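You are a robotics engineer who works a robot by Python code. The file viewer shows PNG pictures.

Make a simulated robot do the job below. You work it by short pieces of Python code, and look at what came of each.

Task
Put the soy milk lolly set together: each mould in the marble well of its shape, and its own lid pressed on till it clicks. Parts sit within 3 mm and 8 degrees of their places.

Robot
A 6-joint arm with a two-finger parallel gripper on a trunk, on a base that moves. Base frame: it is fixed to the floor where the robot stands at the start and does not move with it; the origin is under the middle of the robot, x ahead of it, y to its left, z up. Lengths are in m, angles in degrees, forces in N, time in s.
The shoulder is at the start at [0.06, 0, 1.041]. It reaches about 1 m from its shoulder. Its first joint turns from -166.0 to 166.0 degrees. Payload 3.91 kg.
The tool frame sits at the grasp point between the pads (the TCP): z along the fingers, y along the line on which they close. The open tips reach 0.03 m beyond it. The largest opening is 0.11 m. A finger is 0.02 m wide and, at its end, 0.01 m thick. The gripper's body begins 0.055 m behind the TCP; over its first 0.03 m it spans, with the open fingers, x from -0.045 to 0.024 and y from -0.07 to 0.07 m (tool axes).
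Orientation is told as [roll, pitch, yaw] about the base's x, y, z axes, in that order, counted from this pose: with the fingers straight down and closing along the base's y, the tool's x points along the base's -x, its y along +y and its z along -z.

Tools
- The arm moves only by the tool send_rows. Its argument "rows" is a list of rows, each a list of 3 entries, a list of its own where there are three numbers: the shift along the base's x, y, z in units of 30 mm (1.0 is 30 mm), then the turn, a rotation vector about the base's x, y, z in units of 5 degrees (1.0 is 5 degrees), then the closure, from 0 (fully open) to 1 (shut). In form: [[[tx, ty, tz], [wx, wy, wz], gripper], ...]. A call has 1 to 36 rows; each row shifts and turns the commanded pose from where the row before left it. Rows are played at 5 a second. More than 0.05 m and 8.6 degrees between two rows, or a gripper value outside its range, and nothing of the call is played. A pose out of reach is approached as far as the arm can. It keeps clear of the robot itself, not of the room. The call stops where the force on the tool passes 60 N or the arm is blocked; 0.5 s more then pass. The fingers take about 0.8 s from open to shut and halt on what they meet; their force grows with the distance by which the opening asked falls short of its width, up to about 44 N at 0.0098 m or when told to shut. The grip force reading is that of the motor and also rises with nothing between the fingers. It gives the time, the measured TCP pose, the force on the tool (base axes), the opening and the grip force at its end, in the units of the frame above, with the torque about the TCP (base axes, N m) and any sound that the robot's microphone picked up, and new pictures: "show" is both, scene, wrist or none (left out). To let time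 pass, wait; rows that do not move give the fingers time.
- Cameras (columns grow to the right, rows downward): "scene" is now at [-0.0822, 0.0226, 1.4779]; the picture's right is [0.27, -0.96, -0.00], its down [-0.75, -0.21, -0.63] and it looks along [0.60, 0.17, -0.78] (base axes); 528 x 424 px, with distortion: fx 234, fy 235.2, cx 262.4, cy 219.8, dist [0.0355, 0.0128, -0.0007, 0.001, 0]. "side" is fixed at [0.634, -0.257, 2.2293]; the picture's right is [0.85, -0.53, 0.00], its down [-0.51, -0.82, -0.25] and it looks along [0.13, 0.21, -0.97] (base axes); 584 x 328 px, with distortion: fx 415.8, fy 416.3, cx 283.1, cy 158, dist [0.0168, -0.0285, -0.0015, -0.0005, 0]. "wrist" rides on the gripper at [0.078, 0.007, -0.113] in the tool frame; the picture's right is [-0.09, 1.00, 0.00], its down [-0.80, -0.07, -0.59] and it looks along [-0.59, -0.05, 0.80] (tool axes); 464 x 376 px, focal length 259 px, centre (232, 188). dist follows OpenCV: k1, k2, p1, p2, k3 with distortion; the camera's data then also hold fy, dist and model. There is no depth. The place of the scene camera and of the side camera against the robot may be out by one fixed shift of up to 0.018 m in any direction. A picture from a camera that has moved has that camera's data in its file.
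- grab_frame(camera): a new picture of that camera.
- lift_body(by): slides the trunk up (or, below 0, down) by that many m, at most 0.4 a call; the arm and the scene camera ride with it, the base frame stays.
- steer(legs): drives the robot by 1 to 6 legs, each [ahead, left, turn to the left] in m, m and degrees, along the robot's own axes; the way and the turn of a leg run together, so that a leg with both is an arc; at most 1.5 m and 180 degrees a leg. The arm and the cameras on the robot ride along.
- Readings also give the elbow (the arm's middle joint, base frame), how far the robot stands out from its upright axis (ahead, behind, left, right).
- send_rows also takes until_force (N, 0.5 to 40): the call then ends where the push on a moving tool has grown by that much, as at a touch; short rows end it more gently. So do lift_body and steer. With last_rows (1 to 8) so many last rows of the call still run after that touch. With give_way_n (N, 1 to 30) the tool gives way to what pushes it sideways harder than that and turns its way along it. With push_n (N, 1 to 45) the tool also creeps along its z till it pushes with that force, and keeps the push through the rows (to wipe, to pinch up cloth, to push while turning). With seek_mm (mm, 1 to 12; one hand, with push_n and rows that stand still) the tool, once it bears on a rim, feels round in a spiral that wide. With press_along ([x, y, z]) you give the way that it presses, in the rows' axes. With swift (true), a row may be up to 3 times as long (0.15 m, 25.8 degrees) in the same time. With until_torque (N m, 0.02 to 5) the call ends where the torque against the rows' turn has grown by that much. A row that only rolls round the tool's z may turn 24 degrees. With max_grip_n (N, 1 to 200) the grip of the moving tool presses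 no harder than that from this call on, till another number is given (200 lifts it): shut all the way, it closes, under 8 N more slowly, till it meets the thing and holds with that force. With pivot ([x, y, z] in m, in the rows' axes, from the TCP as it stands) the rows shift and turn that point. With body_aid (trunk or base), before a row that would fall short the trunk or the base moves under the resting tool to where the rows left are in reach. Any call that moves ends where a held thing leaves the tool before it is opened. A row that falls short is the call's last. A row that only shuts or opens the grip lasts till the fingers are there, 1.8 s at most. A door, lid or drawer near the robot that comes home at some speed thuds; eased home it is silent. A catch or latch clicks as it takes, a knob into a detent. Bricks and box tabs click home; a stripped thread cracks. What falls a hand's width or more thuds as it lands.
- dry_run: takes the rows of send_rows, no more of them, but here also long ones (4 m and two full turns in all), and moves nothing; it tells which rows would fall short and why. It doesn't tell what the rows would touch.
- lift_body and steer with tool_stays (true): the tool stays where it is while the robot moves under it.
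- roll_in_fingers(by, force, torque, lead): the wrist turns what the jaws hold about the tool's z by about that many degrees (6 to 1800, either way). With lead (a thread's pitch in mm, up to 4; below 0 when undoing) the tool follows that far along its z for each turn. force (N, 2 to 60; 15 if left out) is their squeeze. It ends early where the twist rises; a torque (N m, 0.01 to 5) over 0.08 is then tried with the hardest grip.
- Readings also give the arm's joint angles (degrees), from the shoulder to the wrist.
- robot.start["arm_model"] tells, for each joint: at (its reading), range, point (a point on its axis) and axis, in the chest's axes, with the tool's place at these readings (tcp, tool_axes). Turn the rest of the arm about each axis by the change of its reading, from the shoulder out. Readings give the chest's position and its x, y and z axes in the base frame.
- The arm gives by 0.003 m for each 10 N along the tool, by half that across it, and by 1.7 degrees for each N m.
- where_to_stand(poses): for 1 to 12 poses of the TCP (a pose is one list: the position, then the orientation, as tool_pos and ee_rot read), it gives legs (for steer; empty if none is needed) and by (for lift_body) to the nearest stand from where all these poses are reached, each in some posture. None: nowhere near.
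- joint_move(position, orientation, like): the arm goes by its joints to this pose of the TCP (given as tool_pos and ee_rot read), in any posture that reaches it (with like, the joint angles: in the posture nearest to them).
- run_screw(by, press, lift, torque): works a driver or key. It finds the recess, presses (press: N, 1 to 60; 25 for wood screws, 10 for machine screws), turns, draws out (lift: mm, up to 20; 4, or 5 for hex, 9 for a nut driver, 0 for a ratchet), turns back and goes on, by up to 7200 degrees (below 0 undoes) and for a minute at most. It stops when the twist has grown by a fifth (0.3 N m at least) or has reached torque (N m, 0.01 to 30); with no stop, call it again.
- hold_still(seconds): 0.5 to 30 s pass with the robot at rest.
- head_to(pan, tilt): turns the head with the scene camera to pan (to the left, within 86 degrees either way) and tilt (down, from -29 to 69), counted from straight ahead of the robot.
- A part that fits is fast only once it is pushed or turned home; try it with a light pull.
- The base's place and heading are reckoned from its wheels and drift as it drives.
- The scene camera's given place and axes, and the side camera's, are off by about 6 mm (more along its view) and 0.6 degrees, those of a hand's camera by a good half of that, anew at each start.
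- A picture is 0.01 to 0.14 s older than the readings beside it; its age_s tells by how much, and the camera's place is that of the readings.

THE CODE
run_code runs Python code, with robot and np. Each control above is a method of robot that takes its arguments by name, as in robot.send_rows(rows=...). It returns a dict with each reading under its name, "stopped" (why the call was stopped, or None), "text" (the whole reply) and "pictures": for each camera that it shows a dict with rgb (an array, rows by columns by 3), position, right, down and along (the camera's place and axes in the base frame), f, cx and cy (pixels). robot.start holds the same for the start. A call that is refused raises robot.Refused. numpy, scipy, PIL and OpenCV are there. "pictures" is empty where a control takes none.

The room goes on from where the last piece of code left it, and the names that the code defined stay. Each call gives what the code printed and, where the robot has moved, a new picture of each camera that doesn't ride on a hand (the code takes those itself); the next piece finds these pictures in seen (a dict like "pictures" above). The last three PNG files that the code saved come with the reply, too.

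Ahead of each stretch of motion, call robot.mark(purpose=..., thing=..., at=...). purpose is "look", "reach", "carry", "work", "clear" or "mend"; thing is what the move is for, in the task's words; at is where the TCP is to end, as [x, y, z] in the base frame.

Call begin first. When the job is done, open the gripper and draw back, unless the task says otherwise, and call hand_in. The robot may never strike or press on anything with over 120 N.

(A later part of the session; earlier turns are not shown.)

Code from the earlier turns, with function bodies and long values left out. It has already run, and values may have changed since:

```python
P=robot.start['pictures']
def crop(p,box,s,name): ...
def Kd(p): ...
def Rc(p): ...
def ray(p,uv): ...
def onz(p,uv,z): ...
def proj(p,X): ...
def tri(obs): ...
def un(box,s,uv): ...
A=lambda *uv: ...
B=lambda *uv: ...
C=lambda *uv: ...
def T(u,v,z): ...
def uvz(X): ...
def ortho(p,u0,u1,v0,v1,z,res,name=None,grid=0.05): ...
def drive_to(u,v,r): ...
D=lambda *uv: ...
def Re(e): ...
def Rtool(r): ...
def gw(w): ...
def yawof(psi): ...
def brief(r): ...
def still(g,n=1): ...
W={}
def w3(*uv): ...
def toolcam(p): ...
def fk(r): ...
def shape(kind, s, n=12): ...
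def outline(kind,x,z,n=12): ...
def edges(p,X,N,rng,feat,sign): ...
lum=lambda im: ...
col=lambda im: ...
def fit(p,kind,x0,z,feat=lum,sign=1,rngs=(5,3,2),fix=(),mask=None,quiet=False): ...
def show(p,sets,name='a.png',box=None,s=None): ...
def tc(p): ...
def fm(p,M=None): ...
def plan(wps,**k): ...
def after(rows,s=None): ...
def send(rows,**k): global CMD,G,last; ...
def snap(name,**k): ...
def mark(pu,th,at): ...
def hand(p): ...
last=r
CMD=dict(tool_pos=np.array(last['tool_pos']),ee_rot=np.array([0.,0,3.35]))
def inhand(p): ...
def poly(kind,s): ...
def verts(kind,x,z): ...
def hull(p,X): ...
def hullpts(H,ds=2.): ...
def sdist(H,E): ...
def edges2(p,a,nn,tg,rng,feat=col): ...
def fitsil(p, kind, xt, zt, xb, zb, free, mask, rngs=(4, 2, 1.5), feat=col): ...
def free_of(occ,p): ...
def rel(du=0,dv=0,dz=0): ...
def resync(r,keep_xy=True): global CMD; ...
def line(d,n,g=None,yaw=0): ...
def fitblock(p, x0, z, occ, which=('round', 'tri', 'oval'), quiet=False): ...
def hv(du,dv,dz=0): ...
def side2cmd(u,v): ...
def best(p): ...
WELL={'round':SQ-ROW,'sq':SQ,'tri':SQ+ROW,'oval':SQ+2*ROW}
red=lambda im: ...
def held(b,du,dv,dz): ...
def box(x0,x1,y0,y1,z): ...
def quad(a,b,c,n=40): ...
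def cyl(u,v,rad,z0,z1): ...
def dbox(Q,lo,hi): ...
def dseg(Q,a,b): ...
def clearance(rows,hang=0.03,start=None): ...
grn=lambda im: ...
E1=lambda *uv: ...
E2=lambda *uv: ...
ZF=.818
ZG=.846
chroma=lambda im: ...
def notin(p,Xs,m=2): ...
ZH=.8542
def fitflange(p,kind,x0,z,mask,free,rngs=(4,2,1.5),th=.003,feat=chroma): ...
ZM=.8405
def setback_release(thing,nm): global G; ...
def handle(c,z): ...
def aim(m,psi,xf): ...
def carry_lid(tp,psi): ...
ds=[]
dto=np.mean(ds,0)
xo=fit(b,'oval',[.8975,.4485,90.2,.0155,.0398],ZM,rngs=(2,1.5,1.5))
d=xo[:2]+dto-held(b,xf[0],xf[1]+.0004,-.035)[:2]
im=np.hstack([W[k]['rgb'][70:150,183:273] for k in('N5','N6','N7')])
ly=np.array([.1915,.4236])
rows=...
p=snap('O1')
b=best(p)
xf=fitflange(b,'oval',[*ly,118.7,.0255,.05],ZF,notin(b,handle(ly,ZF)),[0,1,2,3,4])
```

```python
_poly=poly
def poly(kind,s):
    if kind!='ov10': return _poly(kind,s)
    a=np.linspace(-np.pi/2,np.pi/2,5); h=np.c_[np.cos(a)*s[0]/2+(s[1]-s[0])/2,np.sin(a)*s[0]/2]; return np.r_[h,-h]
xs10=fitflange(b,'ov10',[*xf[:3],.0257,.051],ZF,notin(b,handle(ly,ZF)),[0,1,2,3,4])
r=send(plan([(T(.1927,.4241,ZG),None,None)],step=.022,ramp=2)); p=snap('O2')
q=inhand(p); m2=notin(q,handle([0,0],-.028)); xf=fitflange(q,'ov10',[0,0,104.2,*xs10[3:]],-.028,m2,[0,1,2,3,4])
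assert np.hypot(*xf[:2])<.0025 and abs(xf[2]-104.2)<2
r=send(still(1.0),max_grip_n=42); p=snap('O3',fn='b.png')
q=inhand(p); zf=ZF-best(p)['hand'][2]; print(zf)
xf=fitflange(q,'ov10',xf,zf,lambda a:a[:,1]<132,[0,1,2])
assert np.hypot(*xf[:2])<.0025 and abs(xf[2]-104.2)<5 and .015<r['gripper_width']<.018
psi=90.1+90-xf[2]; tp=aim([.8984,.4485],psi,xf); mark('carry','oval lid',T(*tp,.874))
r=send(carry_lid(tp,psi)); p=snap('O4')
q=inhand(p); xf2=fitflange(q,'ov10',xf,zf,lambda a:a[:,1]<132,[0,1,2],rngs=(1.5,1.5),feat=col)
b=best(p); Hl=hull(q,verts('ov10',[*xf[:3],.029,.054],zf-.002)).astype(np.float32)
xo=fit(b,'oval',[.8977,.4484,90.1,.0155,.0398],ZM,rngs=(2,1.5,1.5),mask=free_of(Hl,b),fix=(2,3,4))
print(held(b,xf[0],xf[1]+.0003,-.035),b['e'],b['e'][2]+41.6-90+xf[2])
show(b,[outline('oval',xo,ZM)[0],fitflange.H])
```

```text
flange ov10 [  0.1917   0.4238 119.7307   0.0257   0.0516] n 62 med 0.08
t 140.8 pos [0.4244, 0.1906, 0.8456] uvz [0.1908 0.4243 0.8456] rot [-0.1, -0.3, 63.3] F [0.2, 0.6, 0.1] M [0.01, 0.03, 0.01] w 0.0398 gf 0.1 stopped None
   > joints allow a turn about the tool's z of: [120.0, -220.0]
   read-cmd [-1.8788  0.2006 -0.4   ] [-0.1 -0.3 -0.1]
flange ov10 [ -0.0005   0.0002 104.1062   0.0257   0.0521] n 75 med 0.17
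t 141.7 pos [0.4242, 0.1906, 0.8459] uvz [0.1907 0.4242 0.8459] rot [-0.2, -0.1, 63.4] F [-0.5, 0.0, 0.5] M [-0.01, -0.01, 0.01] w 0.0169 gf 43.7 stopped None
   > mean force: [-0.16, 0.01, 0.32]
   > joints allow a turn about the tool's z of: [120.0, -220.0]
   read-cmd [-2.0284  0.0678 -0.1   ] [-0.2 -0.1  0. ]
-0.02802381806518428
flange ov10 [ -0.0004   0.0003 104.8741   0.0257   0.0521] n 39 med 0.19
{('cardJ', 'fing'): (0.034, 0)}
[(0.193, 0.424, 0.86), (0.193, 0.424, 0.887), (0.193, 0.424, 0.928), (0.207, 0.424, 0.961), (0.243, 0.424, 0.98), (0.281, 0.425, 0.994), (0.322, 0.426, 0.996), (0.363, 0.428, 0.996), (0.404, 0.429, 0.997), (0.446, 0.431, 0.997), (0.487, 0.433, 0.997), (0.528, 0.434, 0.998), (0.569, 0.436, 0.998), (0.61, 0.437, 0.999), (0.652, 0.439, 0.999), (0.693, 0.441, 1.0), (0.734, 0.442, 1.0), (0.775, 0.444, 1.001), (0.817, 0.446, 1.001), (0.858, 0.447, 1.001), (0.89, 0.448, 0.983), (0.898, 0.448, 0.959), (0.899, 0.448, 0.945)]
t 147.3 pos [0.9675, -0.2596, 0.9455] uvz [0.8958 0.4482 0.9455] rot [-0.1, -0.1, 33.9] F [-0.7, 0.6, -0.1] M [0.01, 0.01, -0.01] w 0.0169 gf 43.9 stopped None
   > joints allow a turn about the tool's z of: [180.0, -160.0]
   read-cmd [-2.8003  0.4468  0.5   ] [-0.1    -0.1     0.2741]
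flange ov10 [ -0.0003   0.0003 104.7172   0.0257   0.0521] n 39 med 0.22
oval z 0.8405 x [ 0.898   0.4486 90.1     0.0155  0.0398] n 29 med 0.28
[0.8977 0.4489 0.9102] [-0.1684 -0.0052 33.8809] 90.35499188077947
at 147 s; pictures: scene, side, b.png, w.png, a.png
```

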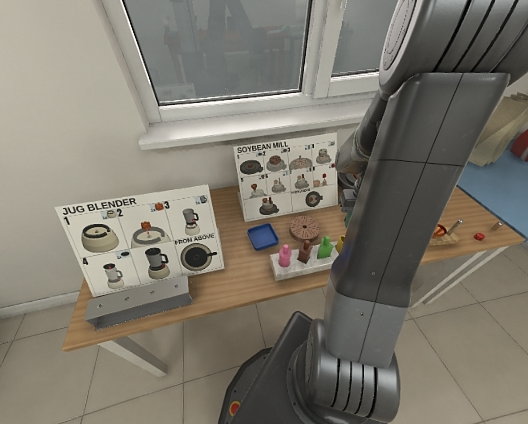

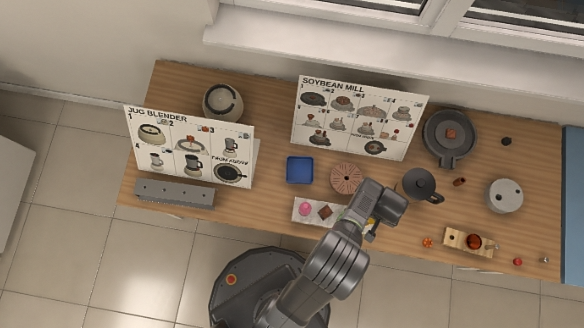

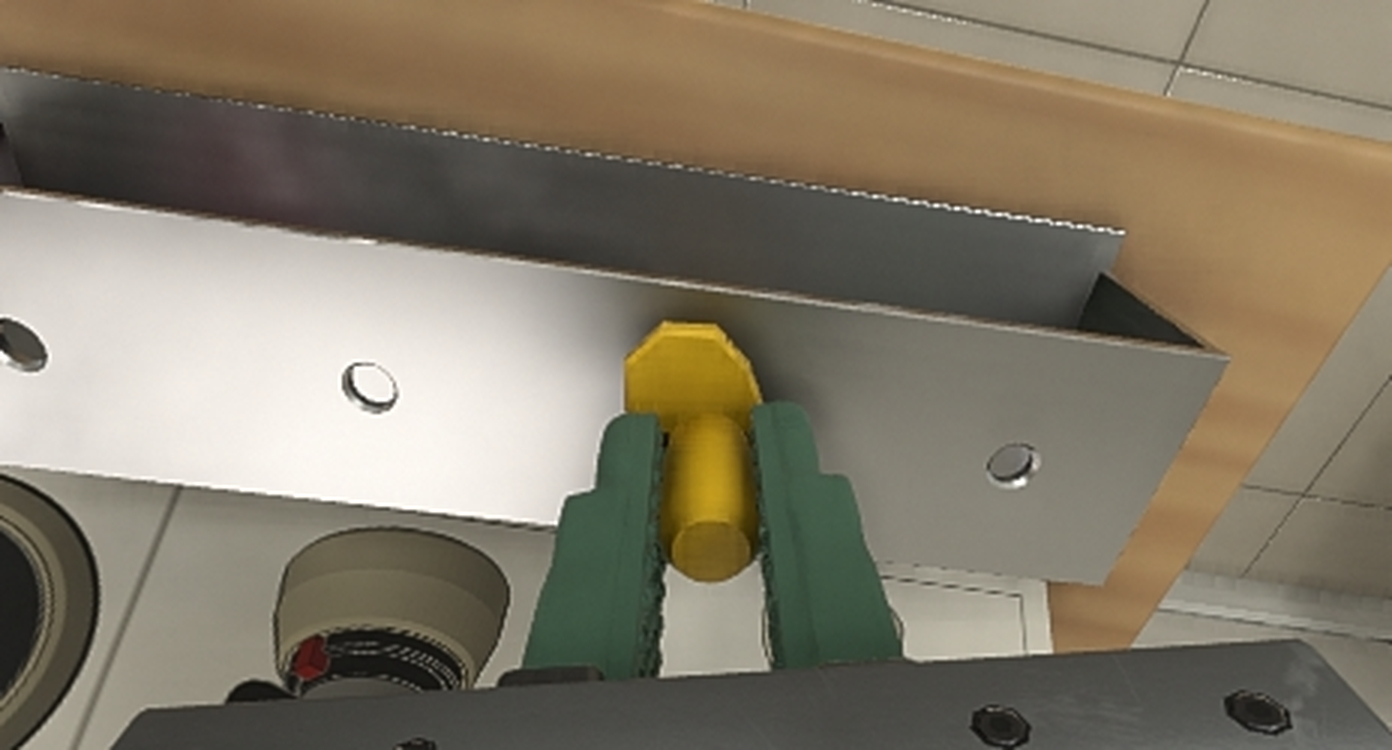

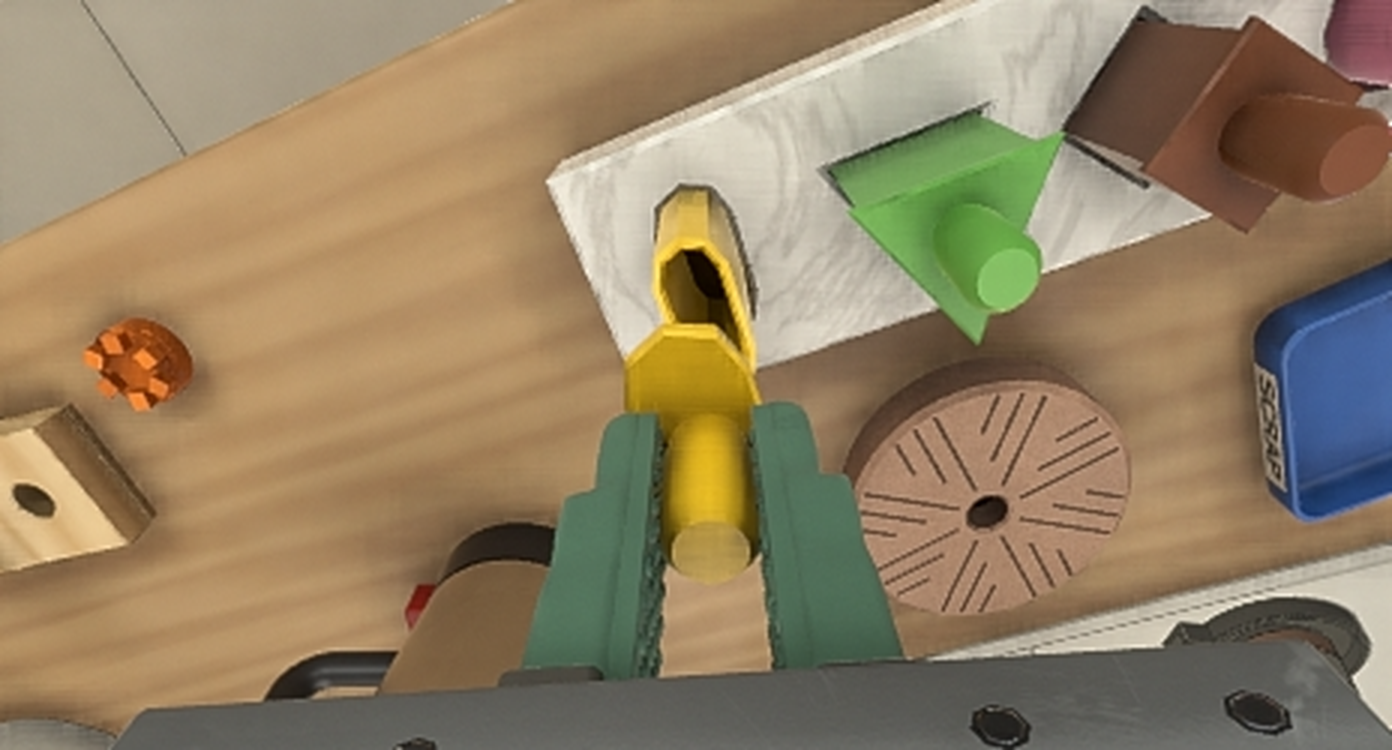

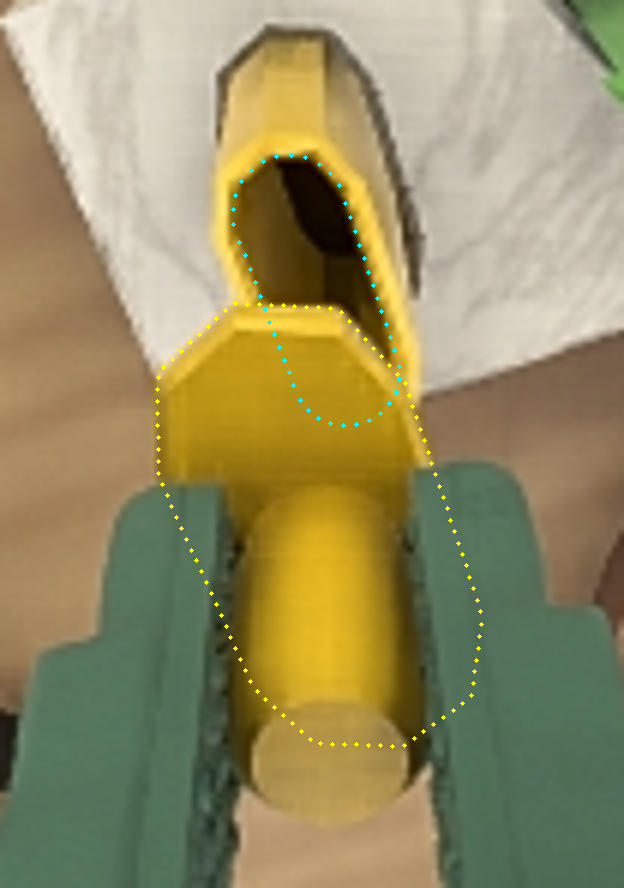

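```python
ZL=.8455; gl=[.827,.449]
g0=fitflange(b,'tri',[*gl,90,.0306],ZL,lambda a:notin(b,handle(gl,ZL))(a)&(a[:,1]>proj(b,T(.827,.4365,ZL))[0,1]-(a[:,0]-proj(b,T(.827,.4365,ZL))[0,0])*.37),[0,1]); dd=xo[:2]-g0[:2]
r=send(plan([(rel(.0002,-.0001,-.058),None,None)],step=.02,ramp=2)); p=snap('O5',fn='a.png')
b=best(p)
g1=fitflange(b,'tri',[*gl,90,.0306],ZL,lambda a:notin(b,handle(gl,ZL))(a)&(a[:,1]>proj(b,T(.827,.4365,ZL))[0,1]-(a[:,0]-proj(b,T(.827,.4365,ZL))[0,0])*.37),[0,1])
d=g1[:2]+dd-held(b,xf[0],xf[1]+.0003,-.035)[:2]; print(d,b['e'])
assert np.hypot(*d)<.0015
mark('work','oval lid',rel(0,0,-.013))
r=send(line(T(d[0]*.5,d[1]*.5,-.008),2)+line(T(0,0,-.018),9),until_force=25); p=snap('O6')
```

```text
flange tri [ 0.8274  0.4492 90.      0.0306] n 45 med 0.1
t 148.5 pos [0.9671, -0.2598, 0.8875] uvz [0.8957 0.4478 0.8875] rot [0.0, 0.0, 33.9] F [-0.4, -0.3, -1.2] M [-0.01, 0.01, 0.0] w 0.0169 gf 44.4 stopped None
   > joints allow a turn about the tool's z of: [180.0, -160.0]
   read-cmd [-3.1666  0.1317  0.5   ] [0.     0.     0.2741]
flange tri [ 0.8273  0.4498 90.      0.0306] n 56 med 0.21
[0.0002 0.0006] [-0.1078  0.0844 33.8632]
t 151.2 pos [0.9678, -0.2602, 0.8737] uvz [0.8965 0.448  0.8737] rot [-0.1, -0.2, 33.9] F [-0.3, 0.2, 3.2] M [0.03, -0.02, 0.01] w 0.0169 gf 44.4 stopped stopped in row 11: the force on the tool changed by as much as was asked; the commanded pose now lies on the row's line, as far along as the tool got
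   > joints allow a turn about the tool's z of: [180.0, -160.0]
   > heard: snap
   > stopped in row 11: the force on the tool changed by as much as was asked; the commanded pose now lies on the row's line, as far along as the tool got
   read-cmd [-2.4762 -0.0157 12.7   ] [-0.1    -0.2     0.2741]
at 151 s; pictures: scene, side, a.png, w.png
```

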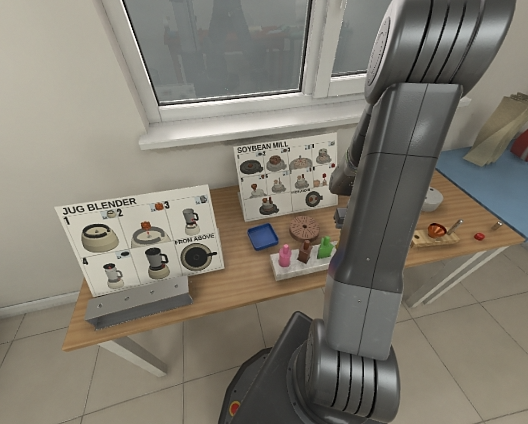

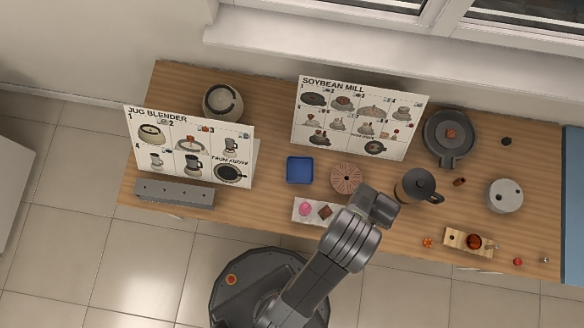

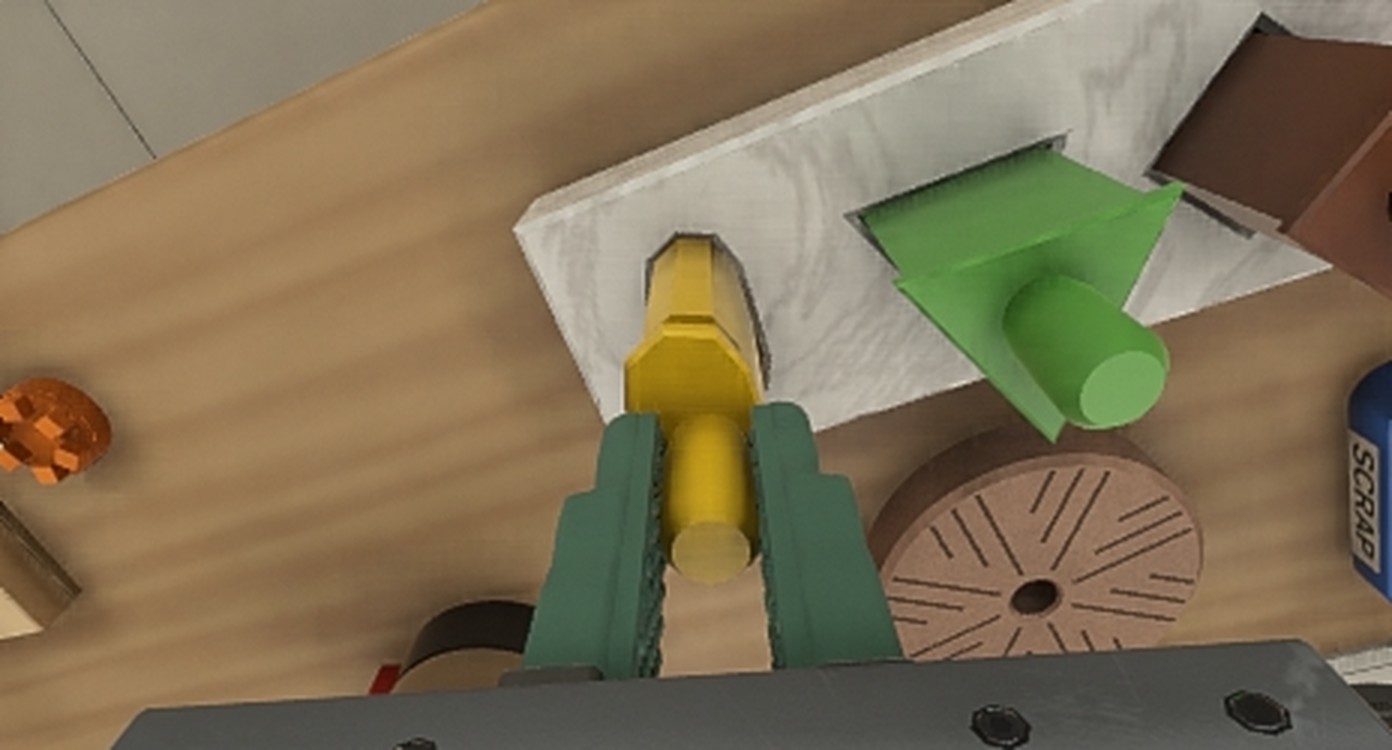

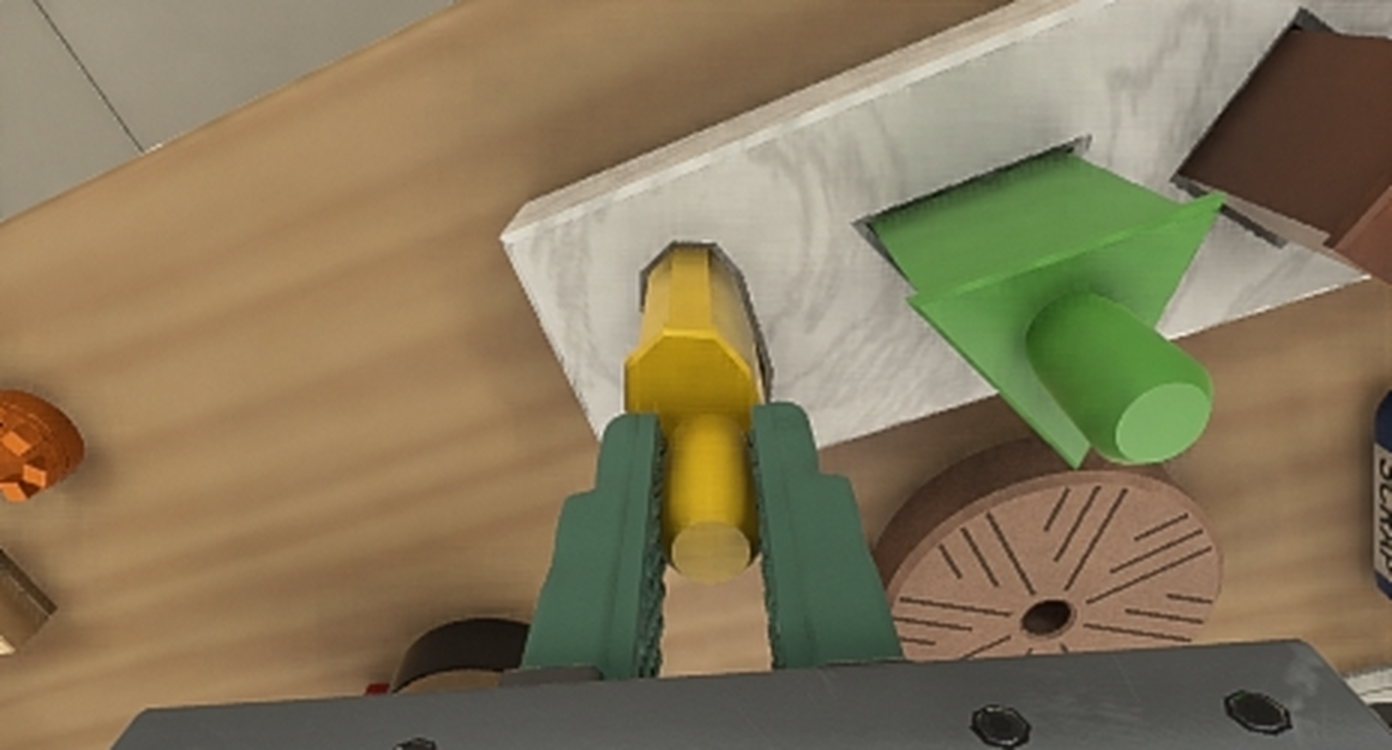

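```python
resync(last); zseat=CMD['tool_pos'][2]
r=send(line([0,0,.011],3),until_force=8); p=snap('O7',fn=None)
im=np.hstack([W[k]['rgb'][70:150,183:273] for k in('O5','O6','O7')]); crop(im,(0,0,270,80),5,'a.png')
```

```text
t 152.2 pos [0.9669, -0.2603, 0.8833] uvz [0.8959 0.4473 0.8833] rot [-0.1, -0.2, 33.8] F [0.7, 1.1, -1.3] M [0.01, -0.03, 0.04] w 0.0169 gf 43.6 stopped None
   > joints allow a turn about the tool's z of: [180.0, -160.0]
   read-cmd [-3.0828 -0.688  -0.8409] [-0.1    -0.2     0.1741]
at 152 s; pictures: scene, side, a.png
```

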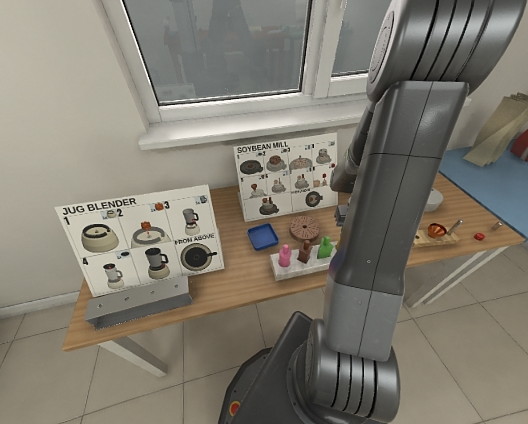

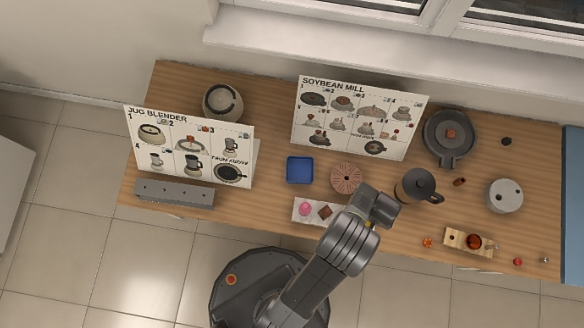

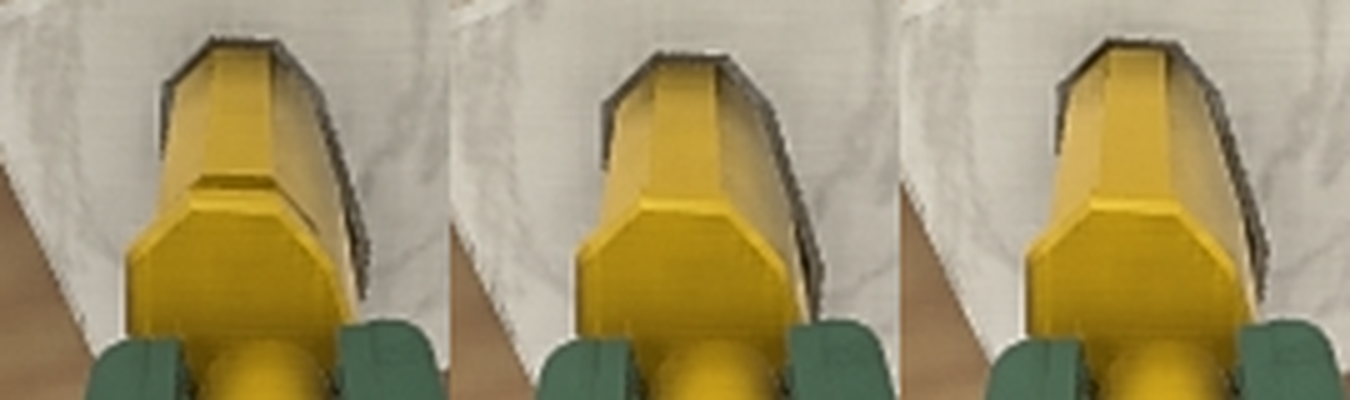

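```python
r=send(line(T(0,0,-.017),6),until_force=5); resync(r)
assert r['stopped'] and abs(CMD['tool_pos'][2]-zseat)<.0025
end=T(.97,.30,1.02); mark('clear','oval lid',end); G=gw(.034)
r=send(still(G)+plan([(rel(0,0,.06),None,None)],step=.035,ramp=2)); snap('O8',fn='a.png')
r=send(plan([(rel(.005,-.01,.035),None,gw(.05)),(end,None,0.0)],step=.04)); p=snap('E')
sd=robot.grab_frame(camera='side')['pictures']['side']; sc=robot.grab_frame(camera='scene')['pictures']['scene']
crop(np.vstack([P['side']['rgb'][50:290,100:584],sd['rgb'][50:290,100:584]]),(0,0,484,480),2,'b.png')
```

```text
t 153.8 pos [0.9685, -0.2604, 0.873] uvz [0.8971 0.4483 0.873 ] rot [-0.1, -0.2, 33.8] F [-0.8, -0.6, -1.1] M [0.03, -0.02, 0.04] w 0.0169 gf 44.2 stopped stopped in row 5: the force on the tool changed by as much as was asked; the commanded pose now lies on the row's line, as far along as the tool got
   > joints allow a turn about the tool's z of: [180.0, -160.0]
   > stopped in row 5: the force on the tool changed by as much as was asked; the commanded pose now lies on the row's line, as far along as the tool got
   read-cmd [-1.8199  0.2995  5.8591] [-0.1    -0.2     0.1741]
t 155.4 pos [0.9668, -0.2621, 0.934] uvz [0.897  0.4459 0.934 ] rot [-0.1, -0.1, 33.8] F [0.0, -0.3, 0.2] M [0.02, -0.02, -0.01] w 0.0337 gf 0.0 stopped None
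   > joints allow a turn about the tool's z of: [180.0, -160.0]
   read-cmd [-1.9625 -2.1004  0.9098] [-0.1    -0.1     0.1741]
t 157.3 pos [0.9214, -0.4194, 1.02] uvz [0.9675 0.2981 1.02  ] rot [0.0, -0.3, 33.9] F [0.7, 1.0, 0.7] M [0.02, -0.02, 0.01] w 0.1095 gf 0.1 stopped None
   > joints allow a turn about the tool's z of: [200.0, -140.0]
   read-cmd [-2.5282 -1.8849  0.    ] [ 0.     -0.3     0.2741]
at 157 s; pictures: scene, side, a.png, w.png, b.png
```

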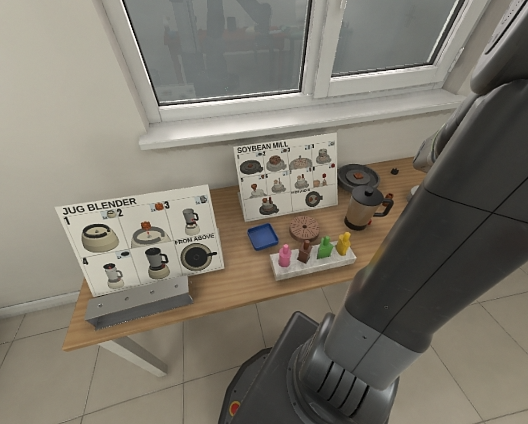

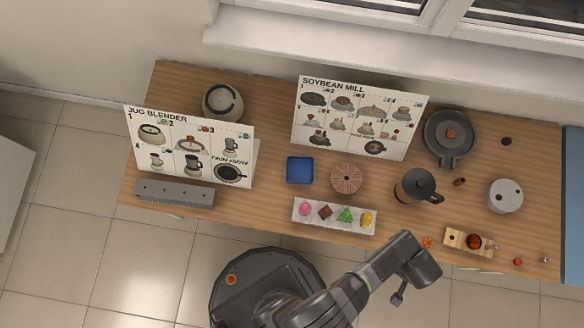

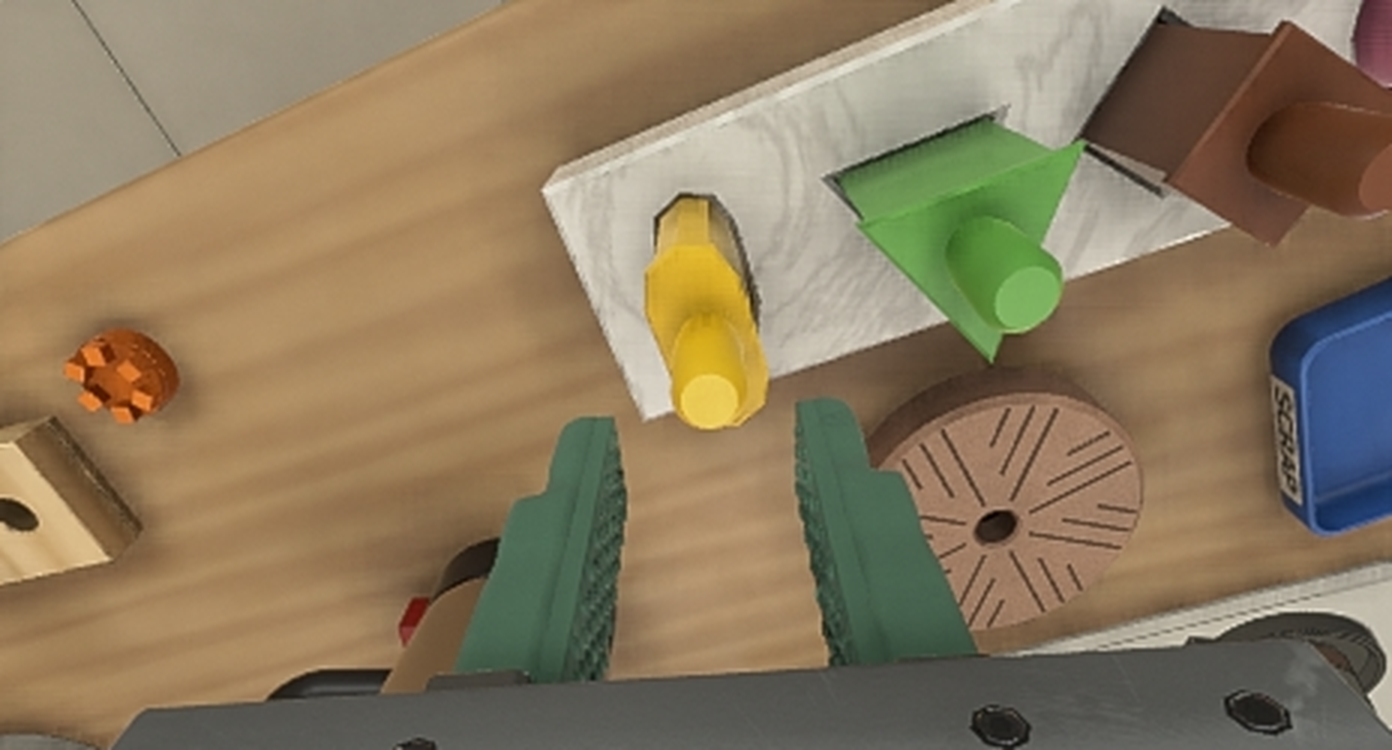

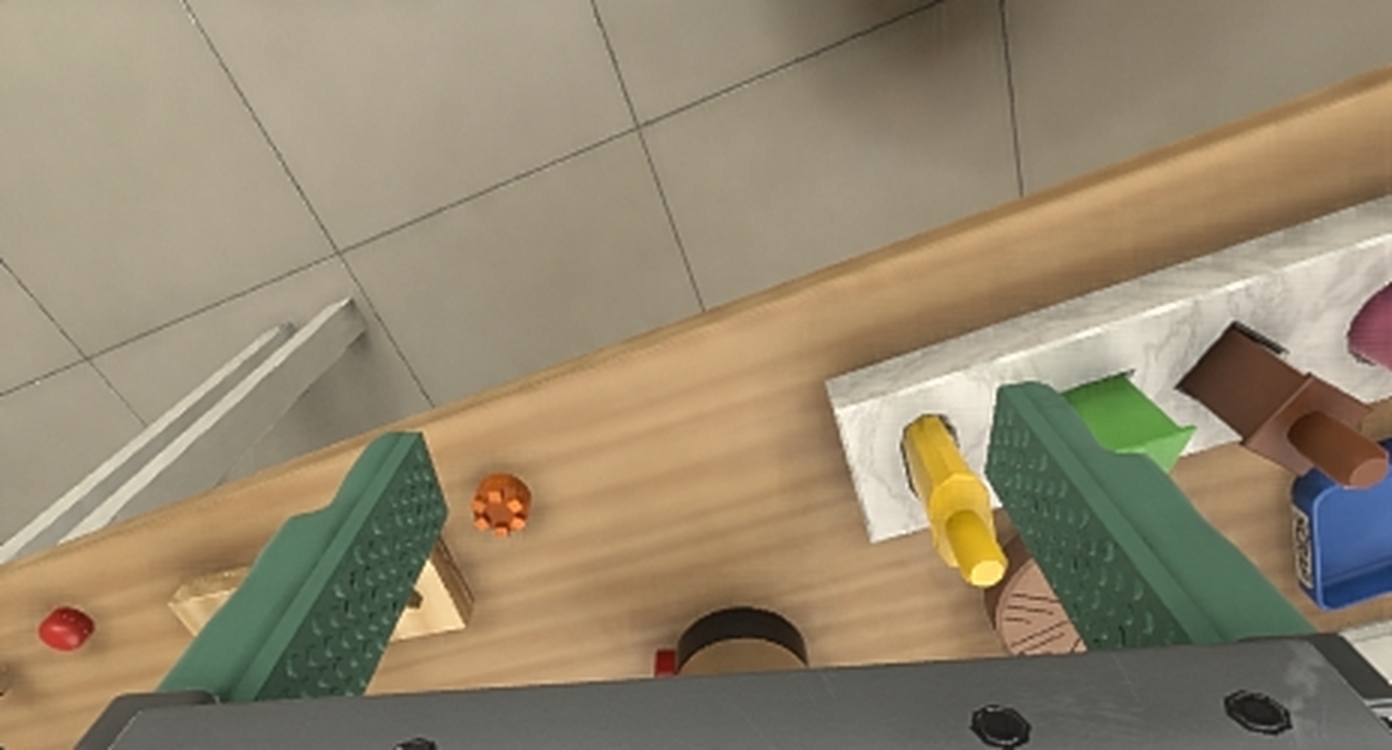

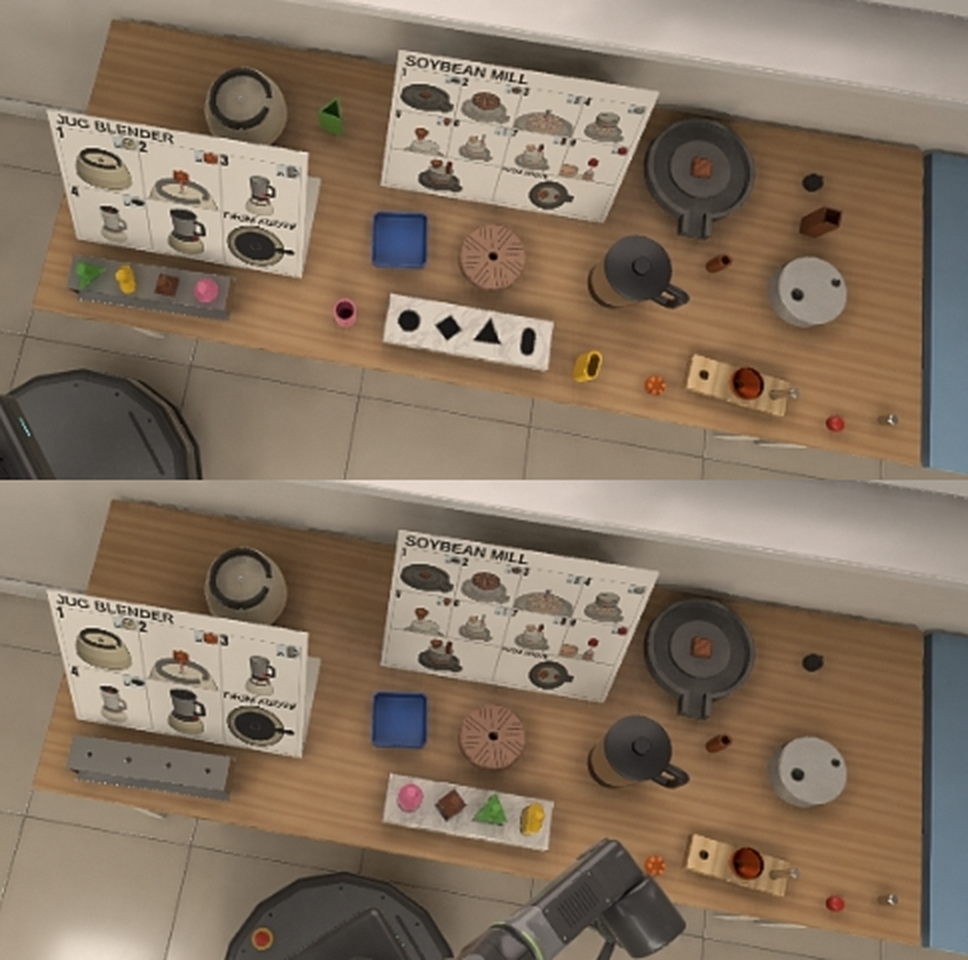

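```python
for k,kind,nm,x0 in [('M8','round','round',[0,.040]),('N8','sq','sq',[45.3,.0342]),('O8','tri','tri',[90.2,.0306]),('O8','ov10','oval',[90.2,.0257,.052])]:
    bb=best(W[k]); c=WELL[nm]+[.0005,.0005]
    x=fitflange(bb,kind,[*c,*x0],ZL,notin(bb,handle(c,ZL)),[0,1] if kind=='round' else [0,1,2],rngs=(3,2,1.5),feat=col)
    print('  off well (mm)',(x[:2]-WELL[nm])*1000,'deg',round(x[2]-x0[0],1))
for nm,obs in dict(pink=[('L10',(712,421)),('M8',(1035,262))],brown=[('M8',(709,418)),('N8',(1032,256))],green=[('N8',(706,423)),('O8',(1026,298))],yellow=[('O8',(711,402)),('E',(987,572))]).items():
    print(nm,'handle top',uvz(tri([(best(W[k]),w3(*uv)) for k,uv in obs])[0]))
crop(sc,(255,220,370,290),10,'a.png')
```

```text
flange round [0.6866 0.448  0.     0.04  ] n 73 med 0.78
  off well (mm) [-1.0681  0.7736] deg 0.0
flange sq [ 0.7577  0.4487 45.2243  0.0342] n 80 med 0.21
  off well (mm) [0.7463 1.1937] deg -0.1
flange tri [ 0.8275  0.4494 90.0442  0.0306] n 91 med 0.1
  off well (mm) [1.1799 1.5859] deg -0.2
flange ov10 [ 0.898   0.4488 90.0322  0.0257  0.052 ] n 60 med 0.21
  off well (mm) [2.3691 0.7396] deg -0.2
pink handle top [0.6858 0.4501 0.876 ]
brown handle top [0.7574 0.4494 0.8802]
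green handle top [0.8276 0.4491 0.8816]
yellow handle top [0.8981 0.4504 0.8789]
at 157 s; pictures: a.png
```

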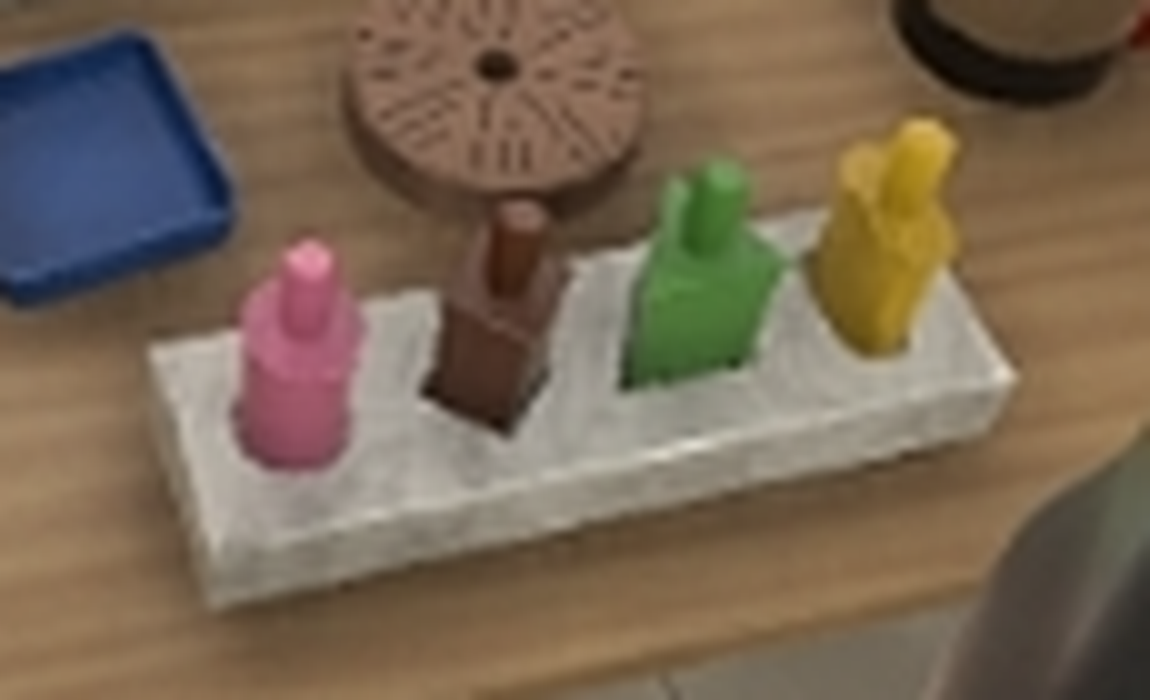

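Request:
hand_in()

```text
Handed in.
```

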